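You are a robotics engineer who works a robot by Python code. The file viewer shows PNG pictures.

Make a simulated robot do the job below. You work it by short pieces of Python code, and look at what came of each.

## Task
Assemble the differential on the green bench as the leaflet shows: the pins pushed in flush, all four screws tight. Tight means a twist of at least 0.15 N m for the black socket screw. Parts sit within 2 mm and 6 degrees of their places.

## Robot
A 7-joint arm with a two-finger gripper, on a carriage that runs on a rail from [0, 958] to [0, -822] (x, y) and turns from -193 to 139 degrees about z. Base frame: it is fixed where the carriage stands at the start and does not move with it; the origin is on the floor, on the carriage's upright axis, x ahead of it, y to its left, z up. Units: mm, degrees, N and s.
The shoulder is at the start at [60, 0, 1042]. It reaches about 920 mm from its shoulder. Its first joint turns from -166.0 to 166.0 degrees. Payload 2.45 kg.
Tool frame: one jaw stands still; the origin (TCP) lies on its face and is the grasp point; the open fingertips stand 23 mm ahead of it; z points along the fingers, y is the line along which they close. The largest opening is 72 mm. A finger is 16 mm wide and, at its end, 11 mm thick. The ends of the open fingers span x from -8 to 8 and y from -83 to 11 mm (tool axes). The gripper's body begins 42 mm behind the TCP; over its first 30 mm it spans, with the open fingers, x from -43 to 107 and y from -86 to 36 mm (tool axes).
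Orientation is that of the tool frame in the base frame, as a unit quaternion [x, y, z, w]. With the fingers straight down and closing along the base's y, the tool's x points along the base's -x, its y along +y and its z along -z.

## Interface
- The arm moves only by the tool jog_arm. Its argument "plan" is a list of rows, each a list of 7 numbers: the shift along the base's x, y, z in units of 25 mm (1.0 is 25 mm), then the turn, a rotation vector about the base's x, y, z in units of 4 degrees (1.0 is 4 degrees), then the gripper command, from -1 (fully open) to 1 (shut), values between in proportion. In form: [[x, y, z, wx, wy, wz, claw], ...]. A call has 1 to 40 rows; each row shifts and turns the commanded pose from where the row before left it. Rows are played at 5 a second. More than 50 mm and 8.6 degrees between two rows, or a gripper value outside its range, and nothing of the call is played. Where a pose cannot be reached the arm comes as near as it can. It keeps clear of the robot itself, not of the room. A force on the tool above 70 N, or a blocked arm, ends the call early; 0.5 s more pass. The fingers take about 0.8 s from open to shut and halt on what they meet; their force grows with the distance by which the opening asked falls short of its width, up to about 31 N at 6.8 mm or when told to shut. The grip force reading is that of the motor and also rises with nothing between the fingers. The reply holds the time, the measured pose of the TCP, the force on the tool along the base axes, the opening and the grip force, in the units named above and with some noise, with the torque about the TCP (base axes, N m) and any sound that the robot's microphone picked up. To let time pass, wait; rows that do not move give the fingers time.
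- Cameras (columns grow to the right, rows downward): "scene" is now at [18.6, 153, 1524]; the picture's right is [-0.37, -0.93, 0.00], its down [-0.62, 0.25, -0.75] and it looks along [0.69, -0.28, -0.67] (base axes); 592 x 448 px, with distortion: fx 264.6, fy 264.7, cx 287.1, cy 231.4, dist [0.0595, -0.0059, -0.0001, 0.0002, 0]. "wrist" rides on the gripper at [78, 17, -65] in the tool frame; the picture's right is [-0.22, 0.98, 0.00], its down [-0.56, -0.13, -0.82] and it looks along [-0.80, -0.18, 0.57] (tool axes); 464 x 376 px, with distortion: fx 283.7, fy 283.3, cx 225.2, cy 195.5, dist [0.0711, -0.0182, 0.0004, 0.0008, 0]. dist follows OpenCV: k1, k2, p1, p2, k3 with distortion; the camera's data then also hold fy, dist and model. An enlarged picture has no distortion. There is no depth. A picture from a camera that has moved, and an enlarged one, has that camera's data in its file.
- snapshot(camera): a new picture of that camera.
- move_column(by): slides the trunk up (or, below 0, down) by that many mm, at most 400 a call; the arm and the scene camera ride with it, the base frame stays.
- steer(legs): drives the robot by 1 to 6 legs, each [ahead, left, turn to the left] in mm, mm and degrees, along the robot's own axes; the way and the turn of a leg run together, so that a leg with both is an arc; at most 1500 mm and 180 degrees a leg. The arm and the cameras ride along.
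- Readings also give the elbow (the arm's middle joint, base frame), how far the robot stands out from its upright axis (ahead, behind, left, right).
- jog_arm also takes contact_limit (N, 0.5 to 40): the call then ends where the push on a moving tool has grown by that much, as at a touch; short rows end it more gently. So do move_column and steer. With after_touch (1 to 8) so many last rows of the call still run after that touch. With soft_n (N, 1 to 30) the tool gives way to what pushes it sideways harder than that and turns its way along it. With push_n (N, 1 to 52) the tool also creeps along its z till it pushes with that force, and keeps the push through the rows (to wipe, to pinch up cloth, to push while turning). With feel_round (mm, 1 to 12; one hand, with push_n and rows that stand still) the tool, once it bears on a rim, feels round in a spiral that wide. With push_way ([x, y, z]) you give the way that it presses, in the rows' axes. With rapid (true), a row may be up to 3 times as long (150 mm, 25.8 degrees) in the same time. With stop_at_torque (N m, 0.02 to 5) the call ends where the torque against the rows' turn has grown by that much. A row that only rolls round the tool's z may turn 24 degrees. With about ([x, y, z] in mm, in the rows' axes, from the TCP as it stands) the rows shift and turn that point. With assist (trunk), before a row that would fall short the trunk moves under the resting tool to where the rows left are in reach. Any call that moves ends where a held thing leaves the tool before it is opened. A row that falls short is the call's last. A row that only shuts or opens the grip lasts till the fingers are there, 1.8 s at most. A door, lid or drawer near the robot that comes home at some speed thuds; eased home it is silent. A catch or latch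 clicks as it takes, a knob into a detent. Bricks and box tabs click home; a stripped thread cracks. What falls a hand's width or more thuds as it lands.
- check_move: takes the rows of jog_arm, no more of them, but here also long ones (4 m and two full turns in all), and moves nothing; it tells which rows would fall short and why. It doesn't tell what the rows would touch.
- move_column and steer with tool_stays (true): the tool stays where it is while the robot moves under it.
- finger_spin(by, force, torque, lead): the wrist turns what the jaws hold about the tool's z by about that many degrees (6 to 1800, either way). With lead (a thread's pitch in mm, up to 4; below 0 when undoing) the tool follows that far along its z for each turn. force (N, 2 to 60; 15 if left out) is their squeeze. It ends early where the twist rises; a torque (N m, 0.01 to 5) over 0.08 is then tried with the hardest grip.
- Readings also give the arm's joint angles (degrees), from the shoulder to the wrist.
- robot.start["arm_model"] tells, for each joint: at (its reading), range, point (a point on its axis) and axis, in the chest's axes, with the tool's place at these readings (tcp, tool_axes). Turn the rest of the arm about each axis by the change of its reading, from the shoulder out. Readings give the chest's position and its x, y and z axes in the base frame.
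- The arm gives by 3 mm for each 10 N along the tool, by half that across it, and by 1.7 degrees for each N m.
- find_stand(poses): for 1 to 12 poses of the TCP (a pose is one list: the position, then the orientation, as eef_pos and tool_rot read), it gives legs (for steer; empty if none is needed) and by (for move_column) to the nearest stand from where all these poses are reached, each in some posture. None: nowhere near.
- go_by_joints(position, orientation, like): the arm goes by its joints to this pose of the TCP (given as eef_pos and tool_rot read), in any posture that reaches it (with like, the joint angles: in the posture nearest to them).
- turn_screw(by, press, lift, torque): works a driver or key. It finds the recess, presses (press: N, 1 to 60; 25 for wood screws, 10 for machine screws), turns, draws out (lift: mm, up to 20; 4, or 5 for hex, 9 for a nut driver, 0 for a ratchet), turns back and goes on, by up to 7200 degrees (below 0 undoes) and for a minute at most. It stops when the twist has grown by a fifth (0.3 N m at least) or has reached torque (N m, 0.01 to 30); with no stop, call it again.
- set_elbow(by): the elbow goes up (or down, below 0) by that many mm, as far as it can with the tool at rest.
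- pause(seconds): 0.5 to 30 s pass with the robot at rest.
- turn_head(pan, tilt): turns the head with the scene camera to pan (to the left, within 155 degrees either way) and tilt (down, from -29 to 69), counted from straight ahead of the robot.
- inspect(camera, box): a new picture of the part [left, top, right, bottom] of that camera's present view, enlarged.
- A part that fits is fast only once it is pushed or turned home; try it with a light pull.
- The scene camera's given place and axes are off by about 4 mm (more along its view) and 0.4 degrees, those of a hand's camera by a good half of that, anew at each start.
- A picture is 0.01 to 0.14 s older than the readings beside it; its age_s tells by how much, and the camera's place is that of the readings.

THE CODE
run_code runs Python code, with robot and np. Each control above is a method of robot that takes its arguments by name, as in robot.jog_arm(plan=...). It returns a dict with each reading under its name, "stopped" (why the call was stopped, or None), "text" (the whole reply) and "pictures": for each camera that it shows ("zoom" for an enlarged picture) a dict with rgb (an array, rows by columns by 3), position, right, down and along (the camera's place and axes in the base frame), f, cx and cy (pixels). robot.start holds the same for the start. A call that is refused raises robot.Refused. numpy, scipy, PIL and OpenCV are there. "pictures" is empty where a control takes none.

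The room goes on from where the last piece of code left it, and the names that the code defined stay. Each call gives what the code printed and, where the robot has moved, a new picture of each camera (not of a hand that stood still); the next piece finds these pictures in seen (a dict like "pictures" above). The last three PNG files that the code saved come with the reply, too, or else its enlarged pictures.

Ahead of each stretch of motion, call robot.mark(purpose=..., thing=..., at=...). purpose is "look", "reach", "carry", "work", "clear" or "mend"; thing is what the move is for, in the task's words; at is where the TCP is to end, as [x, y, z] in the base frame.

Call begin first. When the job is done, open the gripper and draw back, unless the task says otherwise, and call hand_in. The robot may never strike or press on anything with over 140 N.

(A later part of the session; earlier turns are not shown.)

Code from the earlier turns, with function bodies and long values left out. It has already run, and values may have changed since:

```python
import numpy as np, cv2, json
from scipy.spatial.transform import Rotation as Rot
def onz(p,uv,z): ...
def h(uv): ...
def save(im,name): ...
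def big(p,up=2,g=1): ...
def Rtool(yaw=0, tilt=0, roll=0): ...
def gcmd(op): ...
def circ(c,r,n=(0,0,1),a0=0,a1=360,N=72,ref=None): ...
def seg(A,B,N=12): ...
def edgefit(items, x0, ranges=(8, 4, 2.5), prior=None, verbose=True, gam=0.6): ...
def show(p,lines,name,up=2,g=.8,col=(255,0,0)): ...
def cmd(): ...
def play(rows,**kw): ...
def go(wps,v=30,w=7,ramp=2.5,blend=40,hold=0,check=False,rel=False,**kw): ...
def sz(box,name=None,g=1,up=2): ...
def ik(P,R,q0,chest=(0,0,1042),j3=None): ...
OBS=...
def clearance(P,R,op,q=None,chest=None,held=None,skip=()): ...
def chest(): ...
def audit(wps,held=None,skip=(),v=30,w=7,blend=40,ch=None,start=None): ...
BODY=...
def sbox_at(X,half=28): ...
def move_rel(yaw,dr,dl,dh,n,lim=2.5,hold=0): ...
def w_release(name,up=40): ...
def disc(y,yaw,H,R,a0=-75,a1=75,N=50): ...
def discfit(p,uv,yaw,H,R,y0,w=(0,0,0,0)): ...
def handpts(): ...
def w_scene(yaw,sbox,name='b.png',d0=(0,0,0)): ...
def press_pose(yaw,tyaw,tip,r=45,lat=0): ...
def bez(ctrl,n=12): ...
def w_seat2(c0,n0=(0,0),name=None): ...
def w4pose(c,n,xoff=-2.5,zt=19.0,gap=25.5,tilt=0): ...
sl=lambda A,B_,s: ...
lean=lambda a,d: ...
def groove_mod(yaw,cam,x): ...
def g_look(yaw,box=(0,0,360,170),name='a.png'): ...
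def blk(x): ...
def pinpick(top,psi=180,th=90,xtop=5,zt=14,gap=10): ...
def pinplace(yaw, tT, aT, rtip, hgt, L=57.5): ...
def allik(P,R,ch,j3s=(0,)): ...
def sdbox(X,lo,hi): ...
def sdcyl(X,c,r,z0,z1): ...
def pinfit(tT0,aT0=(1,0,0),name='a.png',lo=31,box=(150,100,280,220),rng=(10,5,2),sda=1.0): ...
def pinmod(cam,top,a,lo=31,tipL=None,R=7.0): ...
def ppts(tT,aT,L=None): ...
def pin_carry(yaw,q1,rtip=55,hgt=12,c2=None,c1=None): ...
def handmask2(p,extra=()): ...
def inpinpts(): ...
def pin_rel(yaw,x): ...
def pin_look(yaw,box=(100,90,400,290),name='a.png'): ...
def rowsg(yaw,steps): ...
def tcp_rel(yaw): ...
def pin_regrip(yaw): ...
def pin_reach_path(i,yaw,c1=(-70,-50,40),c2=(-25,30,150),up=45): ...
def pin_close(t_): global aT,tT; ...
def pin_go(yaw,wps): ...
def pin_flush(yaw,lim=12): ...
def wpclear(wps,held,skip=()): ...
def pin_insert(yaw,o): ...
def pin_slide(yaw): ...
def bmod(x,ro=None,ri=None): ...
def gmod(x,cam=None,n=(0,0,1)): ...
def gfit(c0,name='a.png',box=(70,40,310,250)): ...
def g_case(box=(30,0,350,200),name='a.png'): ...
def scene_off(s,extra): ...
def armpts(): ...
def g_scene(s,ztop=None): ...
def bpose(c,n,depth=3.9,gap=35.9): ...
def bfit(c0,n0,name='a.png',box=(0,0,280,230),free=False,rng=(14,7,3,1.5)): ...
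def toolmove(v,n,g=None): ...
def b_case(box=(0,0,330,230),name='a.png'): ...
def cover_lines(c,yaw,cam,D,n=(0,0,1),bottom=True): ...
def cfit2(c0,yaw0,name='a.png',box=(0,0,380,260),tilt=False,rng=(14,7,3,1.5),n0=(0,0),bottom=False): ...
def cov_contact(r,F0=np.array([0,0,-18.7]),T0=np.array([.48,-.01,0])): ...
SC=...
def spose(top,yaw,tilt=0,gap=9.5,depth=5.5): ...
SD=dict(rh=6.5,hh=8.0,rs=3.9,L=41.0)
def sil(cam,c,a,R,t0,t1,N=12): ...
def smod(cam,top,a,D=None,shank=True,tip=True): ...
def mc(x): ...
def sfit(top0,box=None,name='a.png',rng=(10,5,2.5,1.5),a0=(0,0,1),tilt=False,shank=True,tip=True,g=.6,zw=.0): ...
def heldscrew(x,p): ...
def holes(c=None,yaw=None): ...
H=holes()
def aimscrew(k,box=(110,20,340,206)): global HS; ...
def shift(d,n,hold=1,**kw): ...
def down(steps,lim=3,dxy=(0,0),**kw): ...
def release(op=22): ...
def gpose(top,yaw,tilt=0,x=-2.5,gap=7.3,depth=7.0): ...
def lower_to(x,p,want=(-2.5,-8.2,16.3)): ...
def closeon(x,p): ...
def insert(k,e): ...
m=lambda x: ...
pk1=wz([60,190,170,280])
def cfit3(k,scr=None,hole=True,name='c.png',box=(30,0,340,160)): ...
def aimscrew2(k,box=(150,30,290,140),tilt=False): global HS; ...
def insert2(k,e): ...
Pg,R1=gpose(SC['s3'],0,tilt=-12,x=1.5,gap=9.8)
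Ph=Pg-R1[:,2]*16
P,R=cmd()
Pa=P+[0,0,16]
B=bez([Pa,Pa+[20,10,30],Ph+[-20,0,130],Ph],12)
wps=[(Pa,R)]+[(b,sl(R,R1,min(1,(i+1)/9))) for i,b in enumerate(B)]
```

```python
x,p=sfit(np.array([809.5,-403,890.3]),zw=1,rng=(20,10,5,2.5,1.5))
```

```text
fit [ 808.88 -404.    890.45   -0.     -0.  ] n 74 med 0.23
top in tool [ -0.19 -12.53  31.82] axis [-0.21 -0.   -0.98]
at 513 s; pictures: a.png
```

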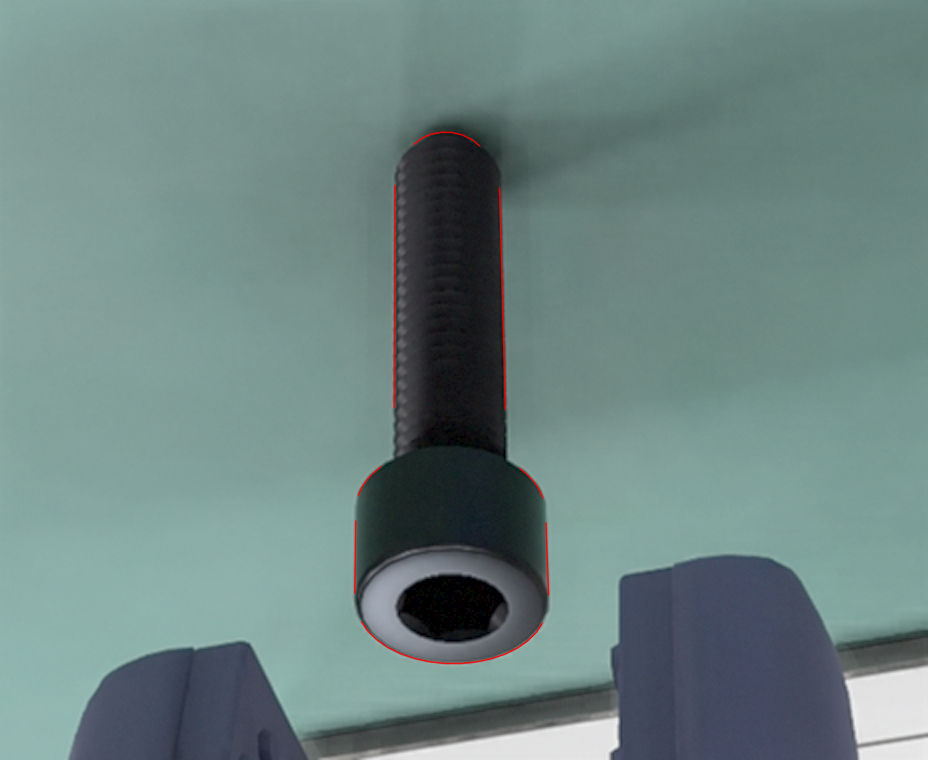

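```python
lower_to(x,p,want=(1.8,-8.4,16.7))
x,p=sfit(x[:3],zw=1,rng=(20,10,5,2.5,1.5))
t=p['R'].T@(x[:3]-p['P'])
```

```text
move [-1.99 -4.13 15.12]
t 514.2 P [ 807.71 -396.45  908.34] meas-cmd [ 0.16 -0.8   1.2 ] [-0.02 -0.03  0.13] F [-0.6, 0.2, -0.4] T [0.01, -0.02, 0.0] op 21.8 gf 0.1 q [-12.3, 72.1, -35.5, 41.0, 17.4, 73.2, -32.7] stop None []
fit [ 808.06 -403.46  890.72   -0.     -0.7 ] n 61 med 0.25
top in tool [ 3.35 -7.   17.31] axis [-0.21 -0.01 -0.98]
at 514 s; pictures: scene, wrist, a.png
```

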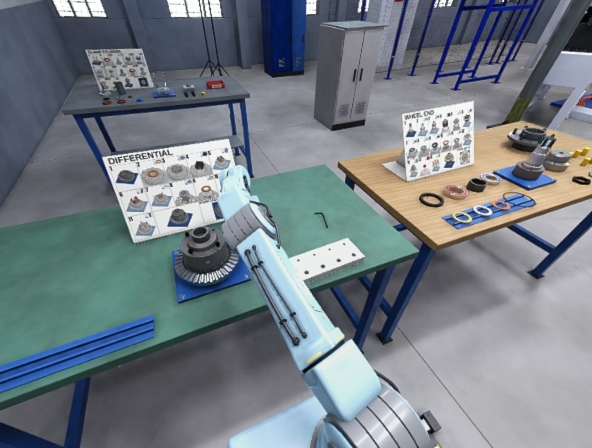

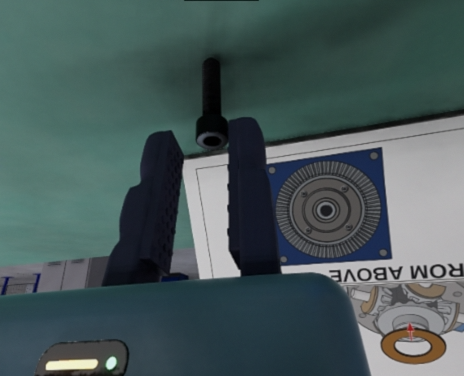

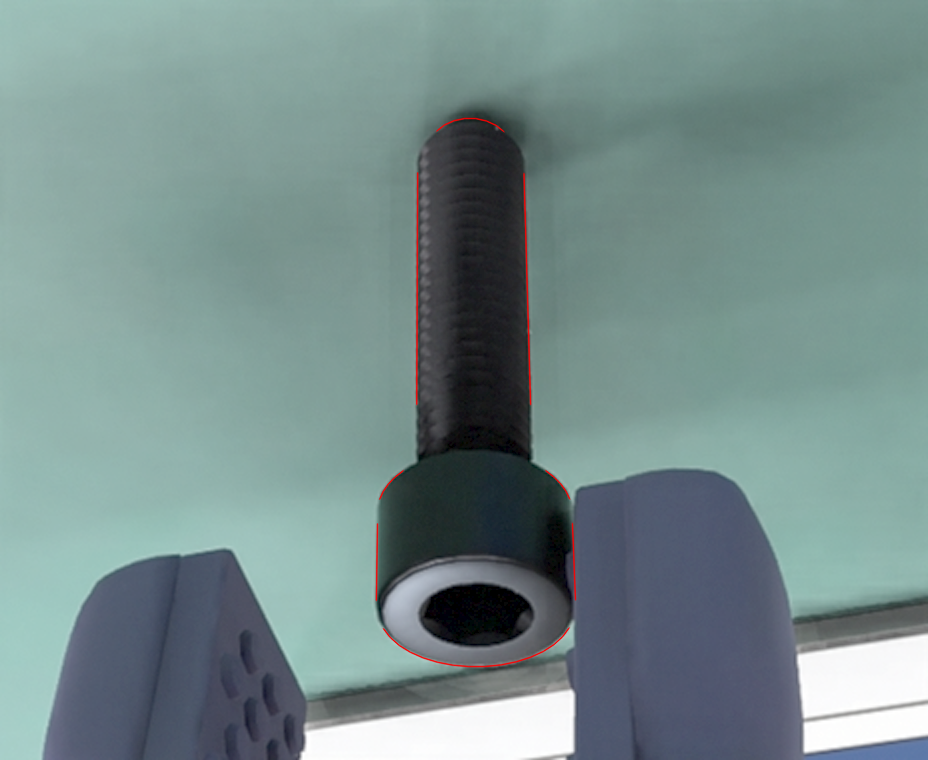

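```python
closeon(x,p); OBS.pop('s3')
x,p=sfit(x[:3],zw=1,tilt=True,rng=(16,8,4,2,1.5)); HS=heldscrew(x,p); tipT=HS[0]-HS[1]*SD['L']; print(tipT,HS)
def upright(R1,aT):
    v=R1@aT; k=np.cross(v,[0,0,1.]); return Rot.from_rotvec(k/np.linalg.norm(k)*np.arcsin(np.linalg.norm(k))).as_matrix()@R1
R1=upright(Rtool(-58,-12),HS[1]); Ph=H['C']+[0,0,7]-R1@tipT; P,R=cmd()
Pa=P+[0,0,25]
B=bez([Pa,Pa+[-5,0,100],Ph+[25,-25,50],Ph],12)
wps=[(Pa,R)]+[(b,sl(R,R1,min(1,(i+1)/10))) for i,b in enumerate(B)]
heldS=np.array([HS[0]-HS[1]*t for t in np.linspace(0,40.2,6)])
audit(wps,held=heldS,skip=('bench',),v=30,blend=12)
print([round(OBS['cover'](heldS@w[1].T+w[0]).min()) for w in wps])
print(clearance(Ph-[0,0,35],R1,22), clearance(Ph-[0,0,35],R1,12))
```

```text
t 515.7 P [ 808.01 -396.13  908.01] meas-cmd [ 0.5  -0.24  0.56] [ 0.25 -0.11  0.18] F [-0.5, 0.3, -0.4] T [0.02, 0.06, 0.0] op 12.4 gf 21.0 q [-12.3, 72.1, -35.3, 41.0, 17.5, 73.1, -32.7] stop None ['mean force: [0.11, -0.15, 0.07]']
fit [ 807.24 -402.37  891.34   -0.34   -0.61] n 45 med 0.24
top in tool [ 4.27 -6.31 16.11] axis [-0.2  -0.01 -0.98]
[12.48 -6.06 55.47] (array([ 4.27, -6.31, 16.11]), array([-0.2 , -0.01, -0.98]))
13 rows; maxstep [2. 2. 0. 3. 3. 3. 8.] ikerr 0.0 minJ6 74.0 end [-31.  53. -35.  62.  -5.  79.  37.] 
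 {'finger': ('cover', 24.4, 12), 'body': ('cover', 38.9, 2), 'wrist': ('cover', 92.6, 0), 'arm': ('cover', 85.9, 0), 'held': ('cover', 7.0, 12)}
every row is in reach
[147, 141, 134, 123, 110, 95, 80, 65, 51, 38, 27, 17, 7]
{'finger': ('cover', 4.6), 'body': ('cover', 26.7), 'wrist': ('cover', 67.3)} {'finger': ('cover', 4.6), 'body': ('cover', 26.7), 'wrist': ('cover', 67.3)}
at 516 s; pictures: scene, wrist, a.png
```

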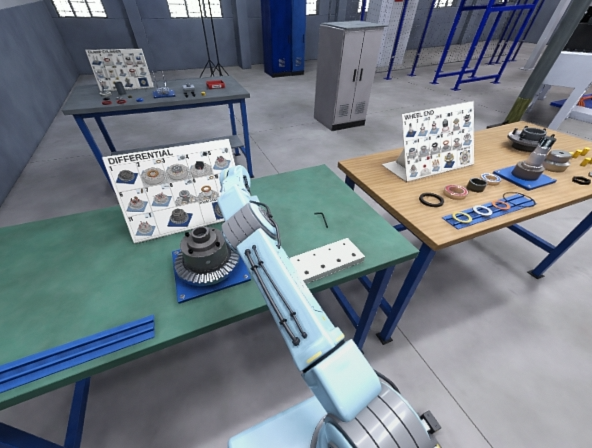

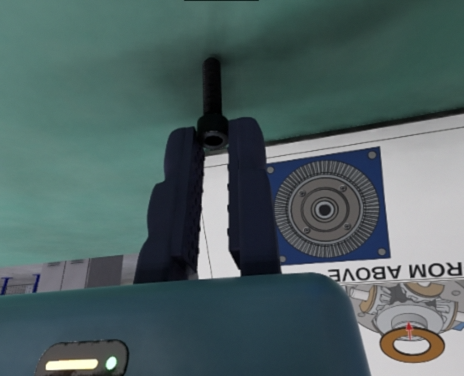

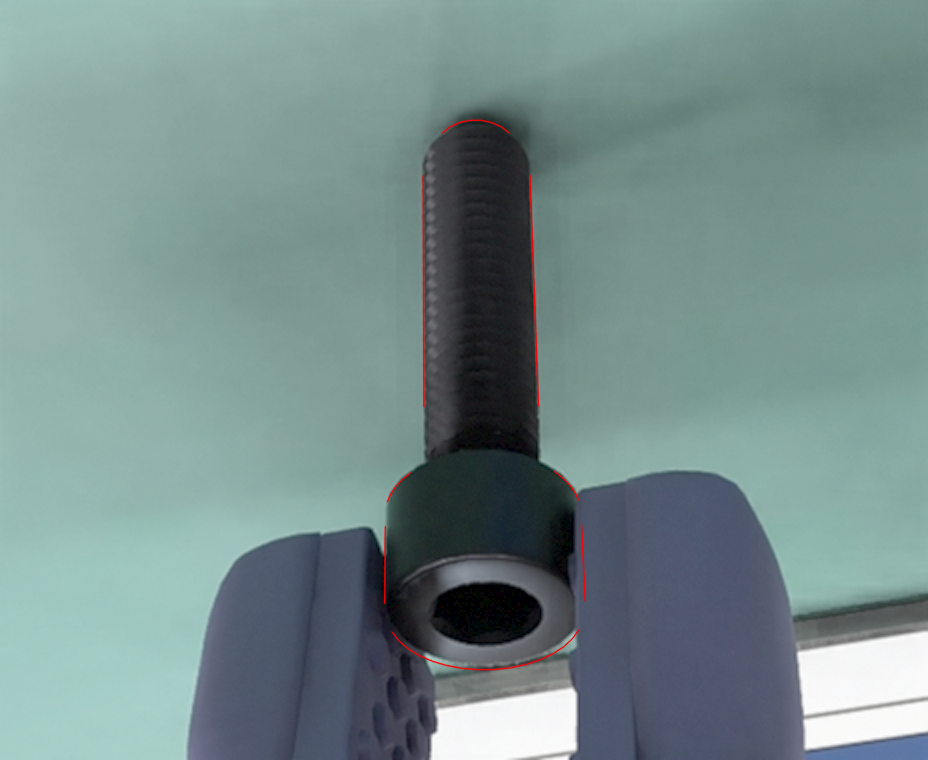

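```python
HS=(np.array([3.4,-6.3,17.2]),HS[1]); tipT=HS[0]-HS[1]*SD['L']; Ph=H['C']+[0,0,7]-R1@tipT
B=bez([Pa,Pa+[-5,0,100],Ph+[25,-25,50],Ph],12)
wps=[(Pa,R)]+[(b,sl(R,R1,min(1,(i+1)/10))) for i,b in enumerate(B)]
robot.mark(purpose='carry',thing='screw',at=[float(a) for a in Ph-[0,0,34]])
go(wps,v=26,w=7,blend=12,ramp=3.5,hold=1)
hh,tip=aimscrew2('C',box=(150,10,290,120))
```

```text
t 519.0 P [ 704.49 -286.09 1033.1 ] meas-cmd [0.75 0.88 0.89] [ 0.02 -0.3   0.21] F [0.0, 0.7, -1.0] T [-0.01, 0.0, -0.03] op 12.4 gf 20.6 q [-39.2, 60.0, -59.9, 62.4, 14.9, 87.0, 22.8] stop None []
fit [ 699.16 -290.23 1015.09   -0.      0.  ] n 46 med 0.22
top in tool [ 3.08 -6.68 17.77] axis [-0.2  -0.01 -0.98]
fit [ 660.73 -253.74  939.29    0.16] n 113 med 0.28
fit [ 699.47 -292.19] n 29 med 0.28
hole(cover fit) [ 699.29 -292.08  967.29] hole(own) [ 699.47 -292.19  967.29] tip [ 699.37 -290.22  974.89] err [ 0.1  -1.97 -7.6 ] in tool [-0.11 -0.96  7.79] axis [-0.01 -0.    1.  ]
at 519 s; pictures: scene, wrist, b.png, c.png, a.png
```

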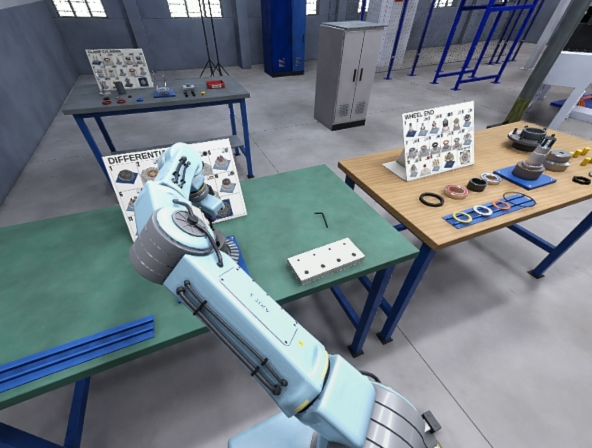

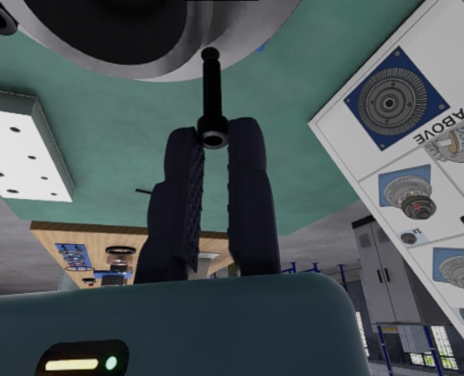

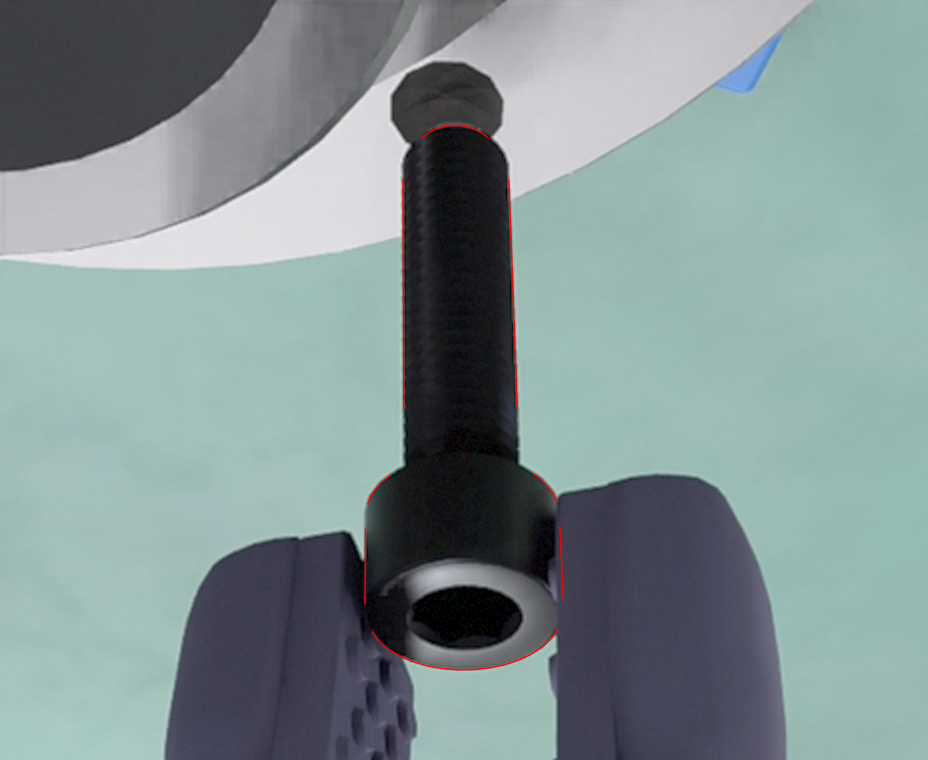

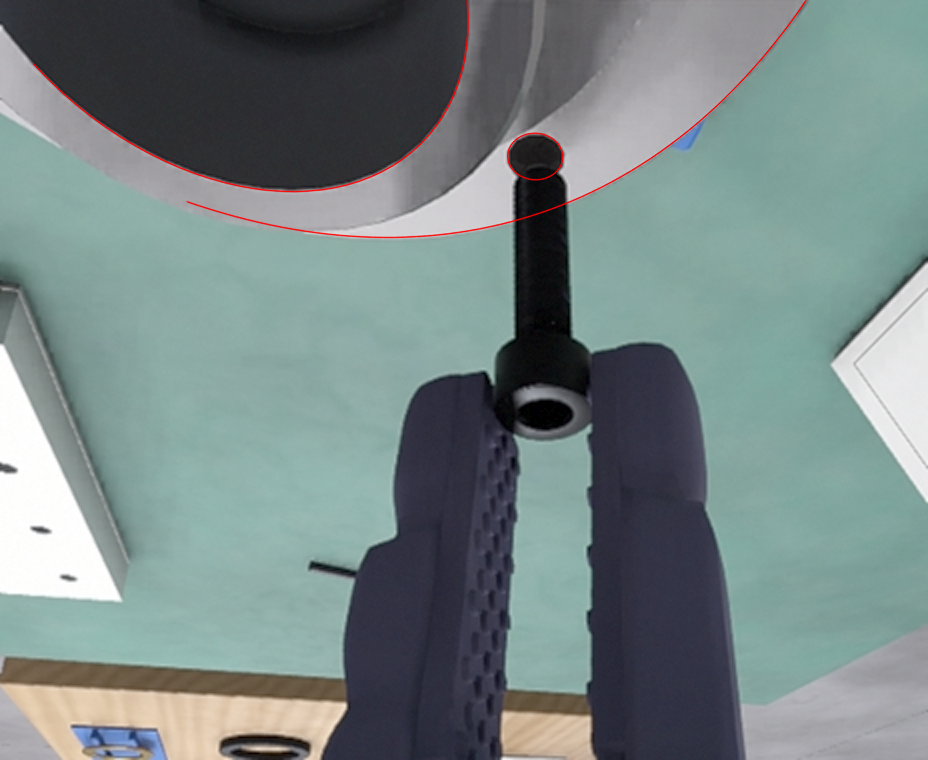

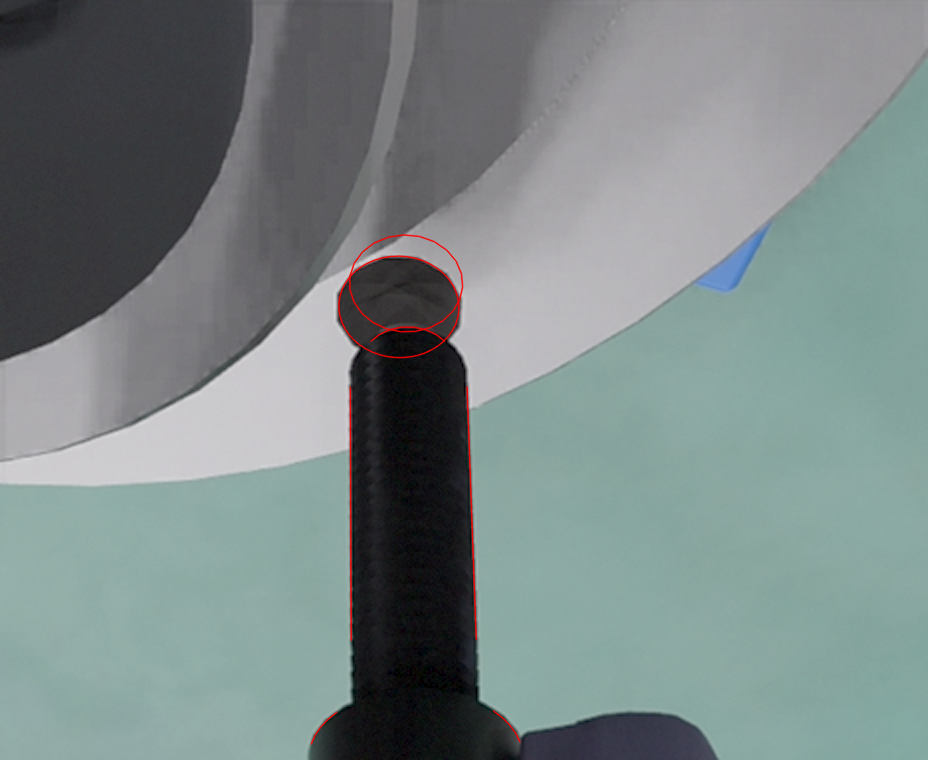

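```python
e=hh-tip
shift([e[0]*.6,e[1]*.55,e[2]+2.8],3)
hh,tip=aimscrew2('C',box=(150,10,290,120)); e=hh-tip
```

```text
t 520.0 P [ 704.11 -287.43 1027.35] meas-cmd [ 0.06  0.4  -0.47] [ 0.01 -0.28  0.3 ] F [0.3, 0.4, 0.2] T [-0.03, 0.01, 0.01] op 12.4 gf 21.1 q [-39.2, 60.2, -59.6, 63.0, 15.4, 86.0, 22.8] stop None []
fit [ 698.81 -291.62 1009.28   -0.      0.  ] n 46 med 0.22
top in tool [ 3.05 -6.69 17.83] axis [-0.2  -0.01 -0.98]
fit [ 659.87 -252.9   939.95    0.13] n 89 med 0.26
fit [ 698.54 -291.47] n 17 med 0.24
hole(cover fit) [ 698.41 -291.26  967.95] hole(own) [ 698.54 -291.47  967.95] tip [ 699.04 -291.61  969.08] err [-0.5   0.14 -1.13] in tool [ 0.61 -0.35  1.03] axis [-0.01 -0.    1.  ]
at 520 s; pictures: scene, wrist, b.png, c.png, a.png
```

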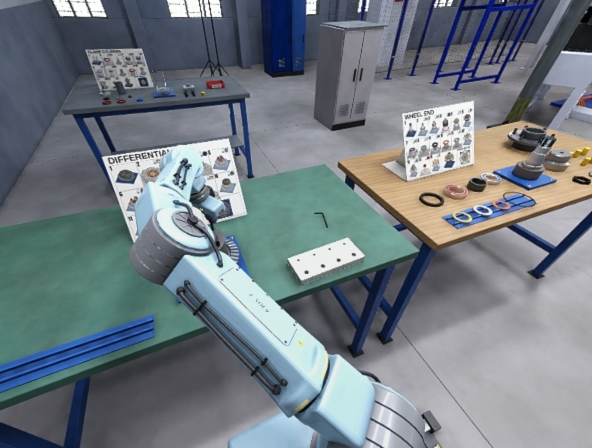

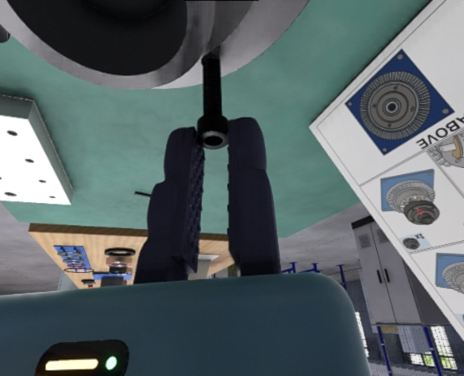

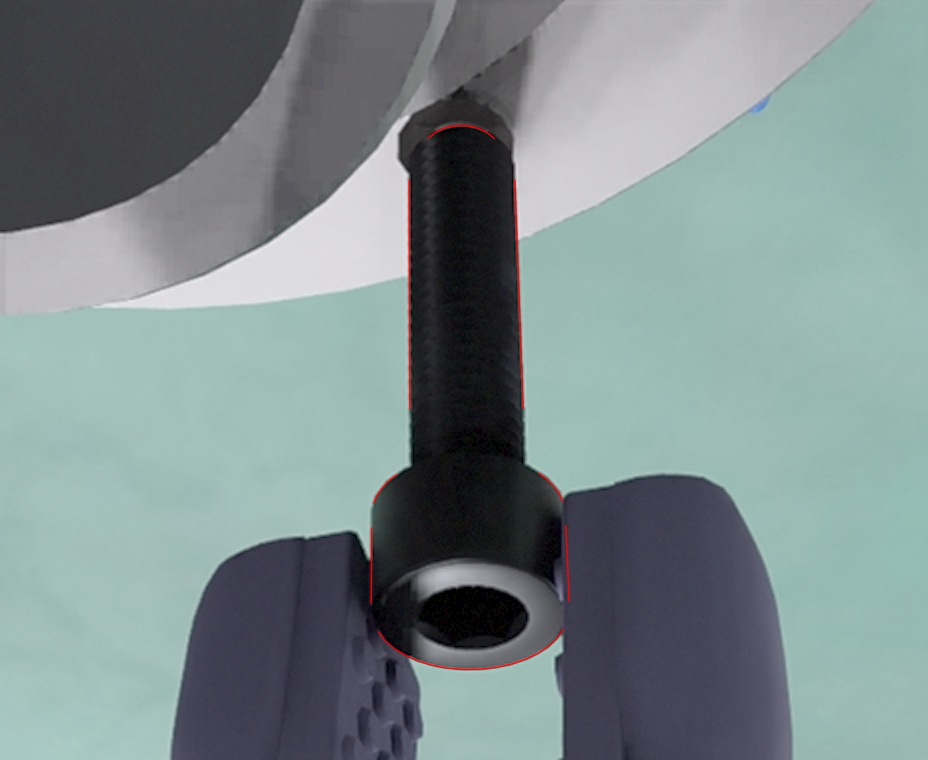

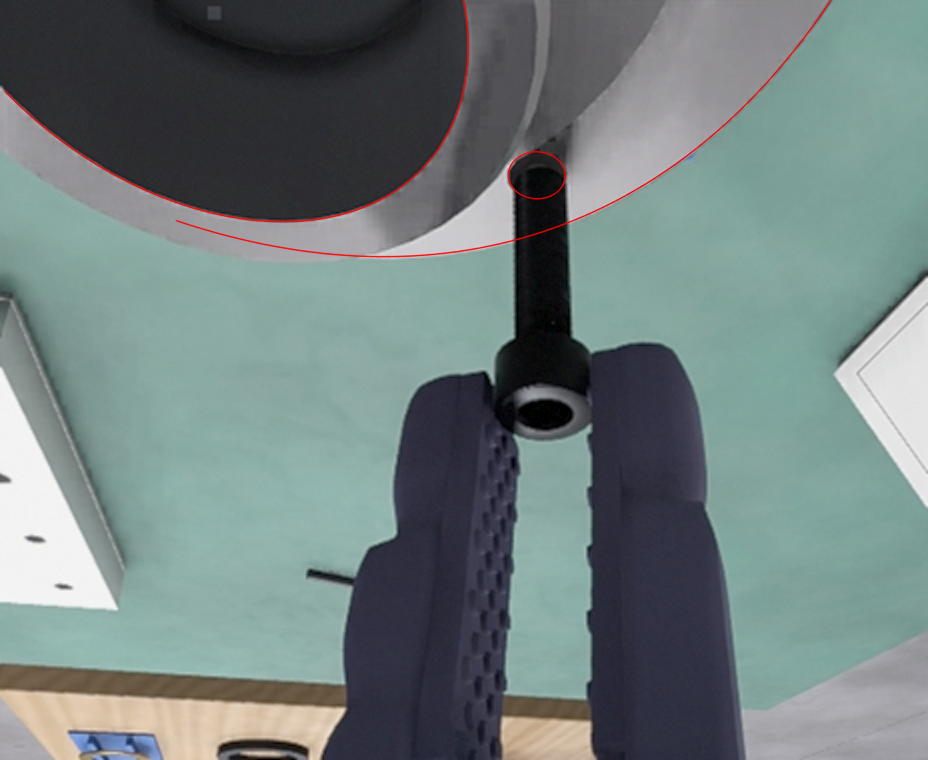

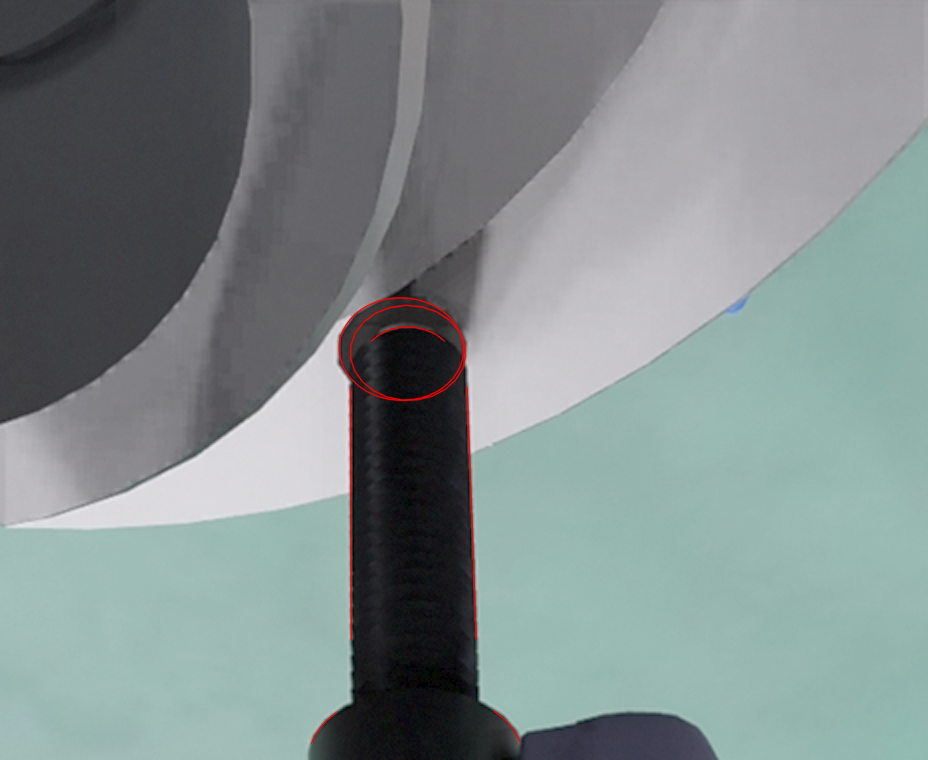

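```python
insert2('C',np.array([-.25,0,0]))
```

```text
t 523.6 P [ 704.52 -287.52  998.21] meas-cmd [0.7  0.17 3.76] [ 0.05 -0.19  0.25] F [-0.1, 0.4, 0.8] T [0.0, -0.01, 0.01] op 11.6 gf 20.3 q [-39.4, 61.8, -58.6, 65.3, 18.0, 81.9, 23.7] stop stopped in row 15: the force on the tool changed by as much as was asked; the commanded pose now lies on the row's line, as far along as the tool got []
went 29.136500454349402
fit [ 660.5  -252.74  939.08    0.15] n 64 med 0.31
head top h 41.07302667169358 [ 0.16 -0.61]
at 524 s; pictures: scene, wrist, c.png, a.png
```

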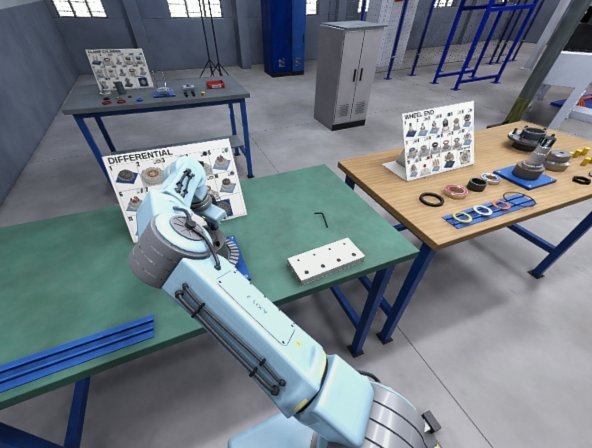

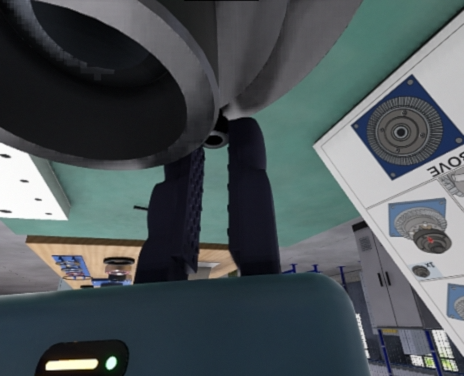

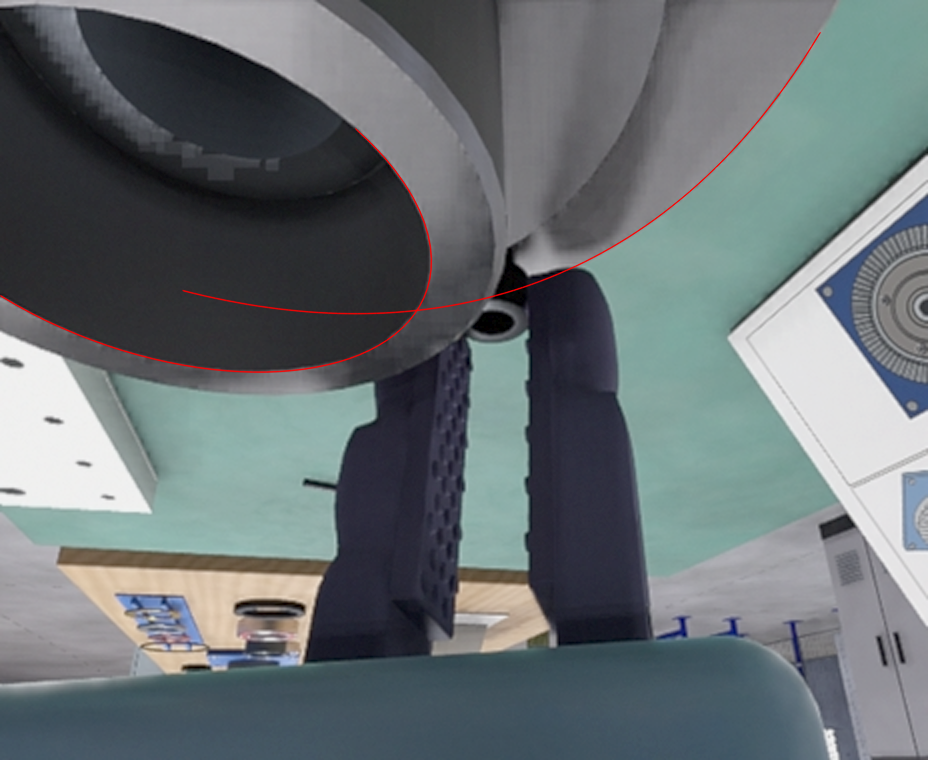

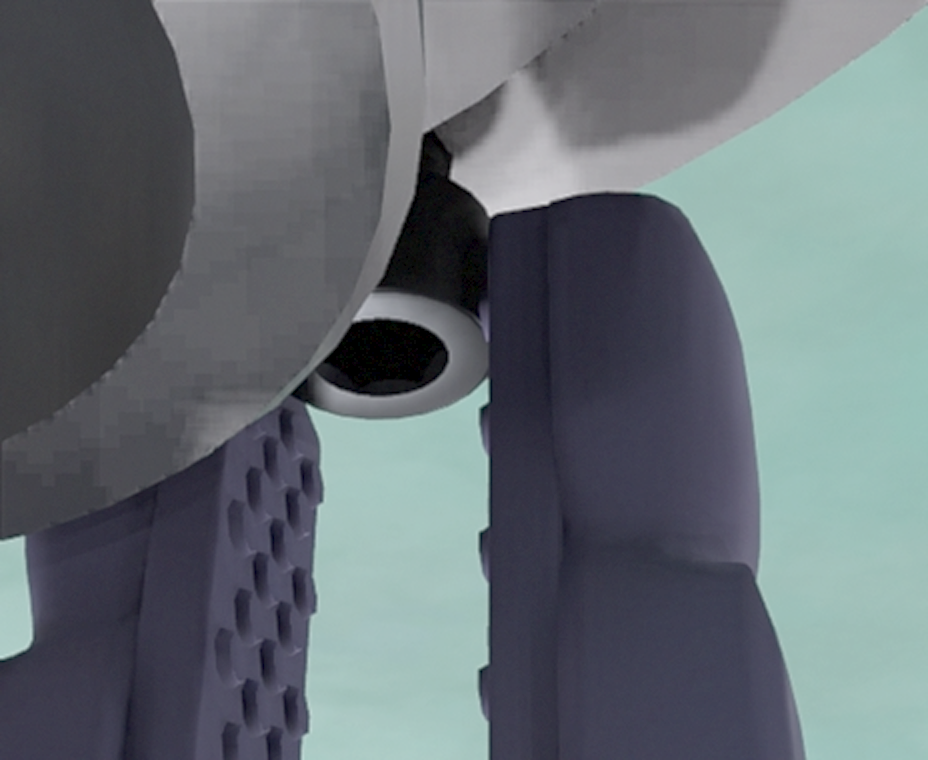

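```python
print([ (j['range']) for j in robot.start['arm_model']['joints']] if 'joints' in robot.start['arm_model'] else robot.start['arm_model'])
print(chest(), BODY.min(0),BODY.max(0))
s=sz(sbox_at(np.array([735,-715,853]),24),'b.png',g=.7); pks=s
s=sz([282,232,372,296],'c.png',g=1); phs=s
save(big(pk1,2,.6),'a.png')
```

```text
{'at': [18.96, 8.05, -21.11, 110.72, -16.92, 72.75, -61.64], 'range': [[-164.0, 164.0], [-84.0, 118.0], [-147.0, 147.0], [2.0, 147.0], [-164.0, 164.0], [-164.0, 164.0], [-172.0, 172.0]], 'point': [[60.0, 0.0, -168.4], [60.0, 0.0, 0.0], [76.1, -5.5, 120.6], [142.7, -43.0, 396.9], [226.2, -113.8, 381.6], [371.9, -242.3, 277.5], [371.9, -242.3, 207.5]], 'axis': [[0.0, 0.0, -1.0], [0.3249, 0.9458, 0.0], [0.1324, -0.0455, 0.9902], [0.6403, 0.7664, -0.0504], [0.6608, -0.5832, -0.4724], [0.7624, 0.4111, -0.4998], [0.0004, 0.0002, -1.0]], 'slides': [False, False, False, False, False, False, False], 'tcp': [371.9, -242.3, 95.9], 'tool_axes': [[-1.0, 0.0005, -0.0004], [0.0005, 1.0, 0.0002], [0.0004, 0.0002, -1.0]]}
[   0.  -419.2 1050.1] [ -43.  -84. -110.] [107.  41. -42.]
at 524 s; pictures: b.png, c.png, a.png
```

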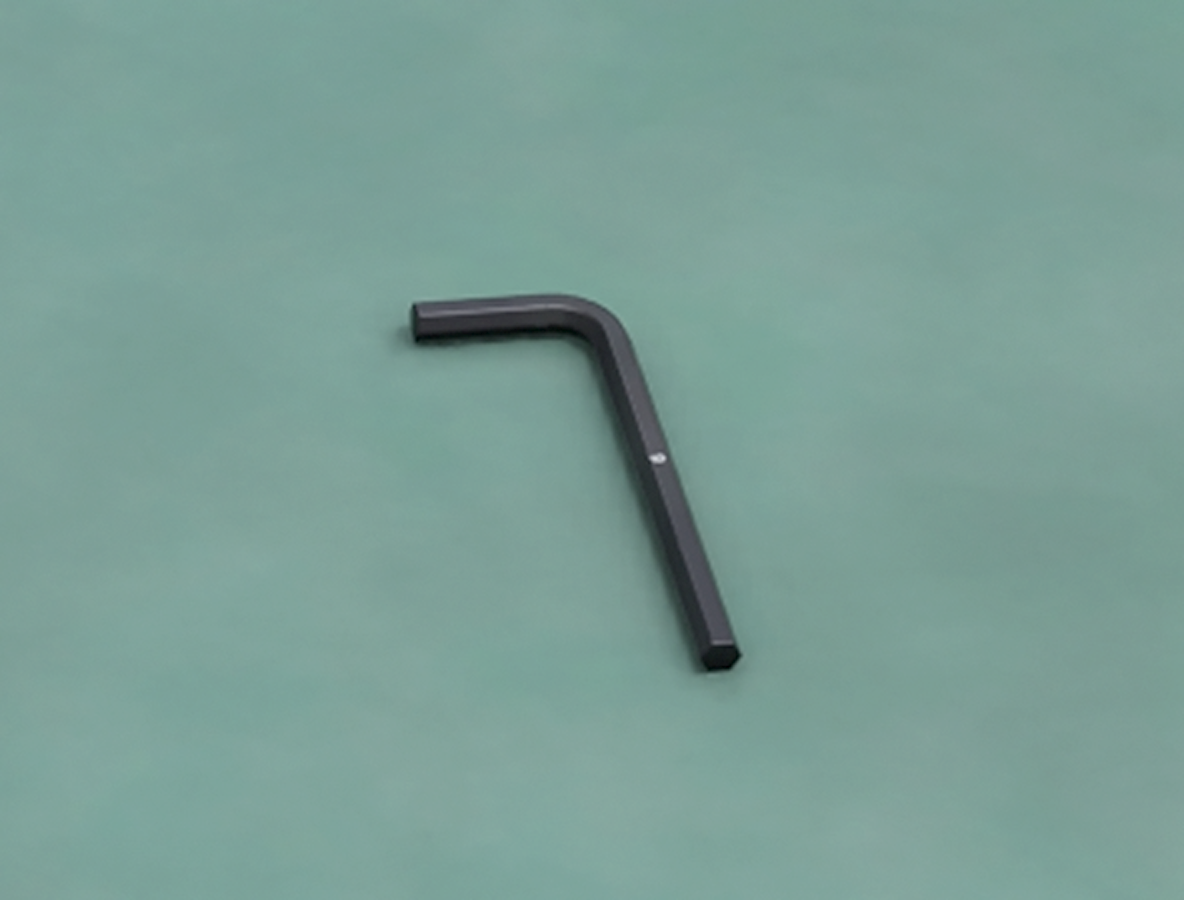

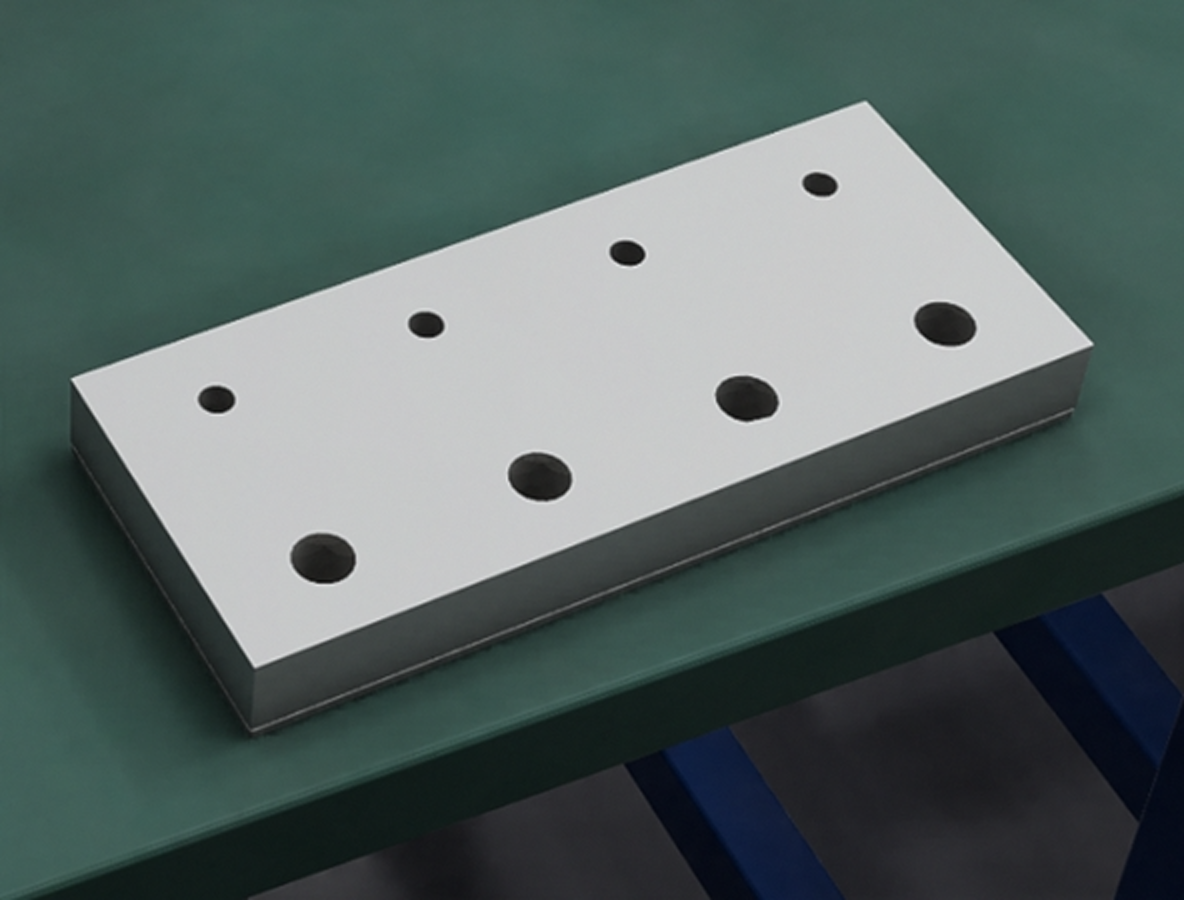

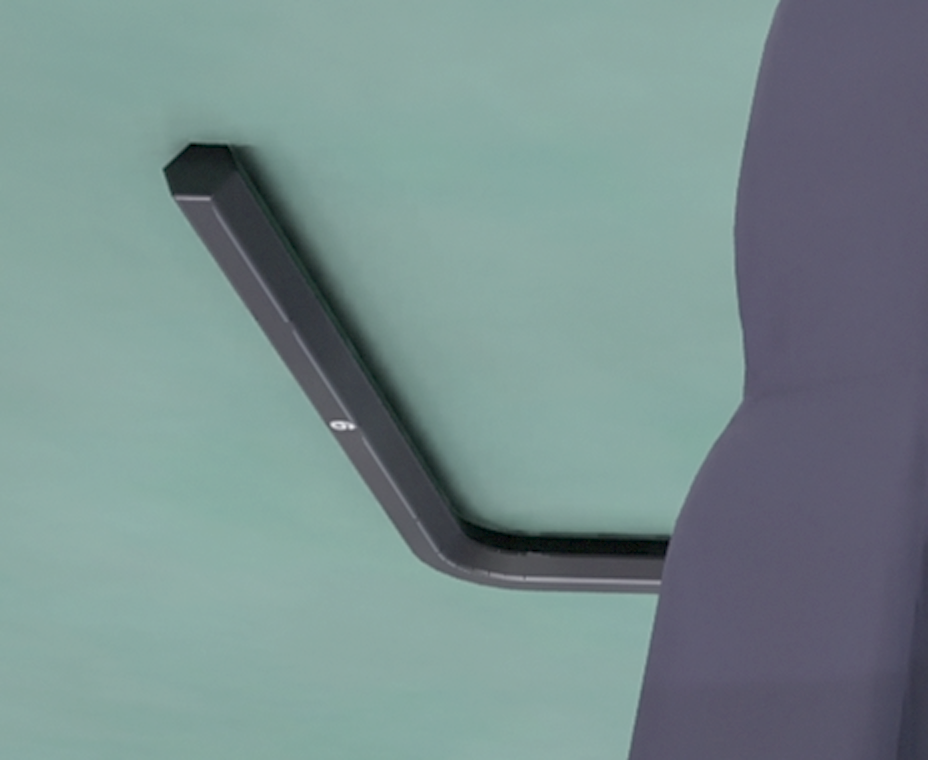

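```python
KD=dict(L1=91.,L2=33.,rb=8.,af=6.)
def keysec(c,Rk,s,D):
    # s: arclength-like station; returns centre, in-plane outward normal
    u,w,n=Rk.T; rb=D['rb']
    if s[0]=='L': return c+u*s[1],-w
    if s[0]=='S': return c+w*s[1],-u
    a=np.radians(s[1]); o=-w*np.cos(a)-u*np.sin(a); return c+(u+w)*rb+o*rb,o
def hexv(cc,o,n,D):
    r=D['af']/np.sqrt(3); a=np.radians(np.arange(6)*60); return cc+r*(np.cos(a)[:,None]*o+np.sin(a)[:,None]*n)
def kmod(cam,c,Rk,D=None,parts='LSBtE',l0=None,l1=None):
    D=D or KD; c=np.array(c,float); u,w,n=Rk.T; out=[]
    def sil2(st,tdir):
        A=[];Bb=[]
        for s,td in zip(st,tdir):
            cc,o=keysec(c,Rk,s,D); V=hexv(cc,o,n,D); v=cc-cam; side=np.cross(td,v); side/=np.linalg.norm(side)
            dv=V-cam; k=(dv@side)/(dv@(v/np.linalg.norm(v))); A.append(V[k.argmax()]); Bb.append(V[k.argmin()])
        return [np.array(A),np.array(Bb)]
    if 'L' in parts: T=np.linspace(l0 or D['rb']+1,l1 or D['L1']-1.5,30); out+=sil2([('L',t) for t in T],[u]*30)
    if 'S' in parts: T=np.linspace(D['rb']+1,D['L2']-1.5,12); out+=sil2([('S',t) for t in T],[w]*12)
    if 'B' in parts:
        T=np.linspace(8,82,8); out+=sil2([('B',t) for t in T],[-u*np.cos(np.radians(t))+w*np.sin(np.radians(t)) for t in T])
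    for key,s,ax in(('t',('L',D['L1']),u),('E',('S',D['L2']),w)):
        if key in parts:
            cc,o=keysec(c,Rk,s,D); V=hexv(cc,o,n,D); front=(cam-cc)@ax>0
            for i in range(6):
                a,b=V[i],V[(i+1)%6]; m=(a+b)/2; vis=(cam-m)@(m-cc)>0
                out.append((seg(a+(b-a)*.2,b-(b-a)*.2,4),front!=vis))
    return [o[0] if isinstance(o,tuple) else o for o in out if not isinstance(o,tuple) or o[1]]
def Rflat(ang): a=np.radians(ang); u=np.array([np.cos(a),np.sin(a),0]); w=np.array([np.sin(a),-np.cos(a),0]); return np.c_[u,w,np.cross(u,w)]
for uv in[(720,655),(622,312),(416,321)]: print(onz(pks,h(uv),853))
for uv in[(216,399),(426,324),(627,253),(820,184),(71,378),(866,101),(1093,345),(256,668)]: print(onz(phs,h(uv),876.5))
```

```text
[ 683.86 -709.79  853.  ]
[ 768.58 -737.18  853.  ]
[ 779.74 -703.69  853.  ]
[ 550.49 -526.55  876.5 ]
[ 553.4  -586.42  876.5 ]
[ 556.05 -646.03  876.5 ]
[ 558.97 -705.8   876.5 ]
[ 570.77 -495.75  876.5 ]
[ 581.95 -734.22  876.5 ]
[ 482.63 -739.24  876.5 ]
[ 470.98 -501.26  876.5 ]
at 524 s; pictures: none, as the robot has not moved
```

```python
def km(x,p,parts='LSBtE'):
    D=dict(KD,L1=x[3],L2=x[4],rb=x[5]); c=np.r_[x[:2],853.]+(np.r_[x[6:8],0] if p is pk1 else 0); return kmod(p['position'],c,Rflat(x[2]),D,parts)
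pk1['mask']=handmask2(pk1)
x0=np.array([770.5,-738,162.5,91,34,8,-1,0.])
x=edgefit([(pks,lambda x:km(x,pks))],x0,(14,8,4,2),prior=lambda x:(x[6:]-x0[6:]))
show(pks,km(x,pks),'b.png',g=.7)
x1=edgefit([(pk1,lambda x:km(x,pk1,'LSBt'))],x,(25,14,8,4,2),prior=lambda y:np.r_[(y[:2]-x[:2])*5,(y[4]-x[4])])
show(pk1,km(x1,pk1,'LSBt'),'a.png',g=.7); KX=x.copy()
HH=[]
for c in[(550.5,-526.5),(553.4,-586.4),(556,-646),(559,-705.8)]:
    y=edgefit([(phs,lambda y:[circ(np.r_[y[:2],876.5],y[2],N=40)])],np.r_[c,4],(4,2)); HH.append(y)
```

```text
fit [ 768.26 -737.48  161.55   89.37   36.11   16.97   -1.      0.  ] n 105 med 0.6
fit [  768.26  -737.48   161.12   707.18    36.11 -1193.16   583.44  -199.01] n 14 med 0.05
fit [ 550.47 -526.61    4.39] n 40 med 0.02
fit [ 553.29 -586.34    4.4 ] n 40 med 0.03
fit [ 556.09 -645.98    4.37] n 40 med 0.03
fit [ 558.96 -705.64    4.33] n 40 med 0.05
at 524 s; pictures: b.png, a.png
```

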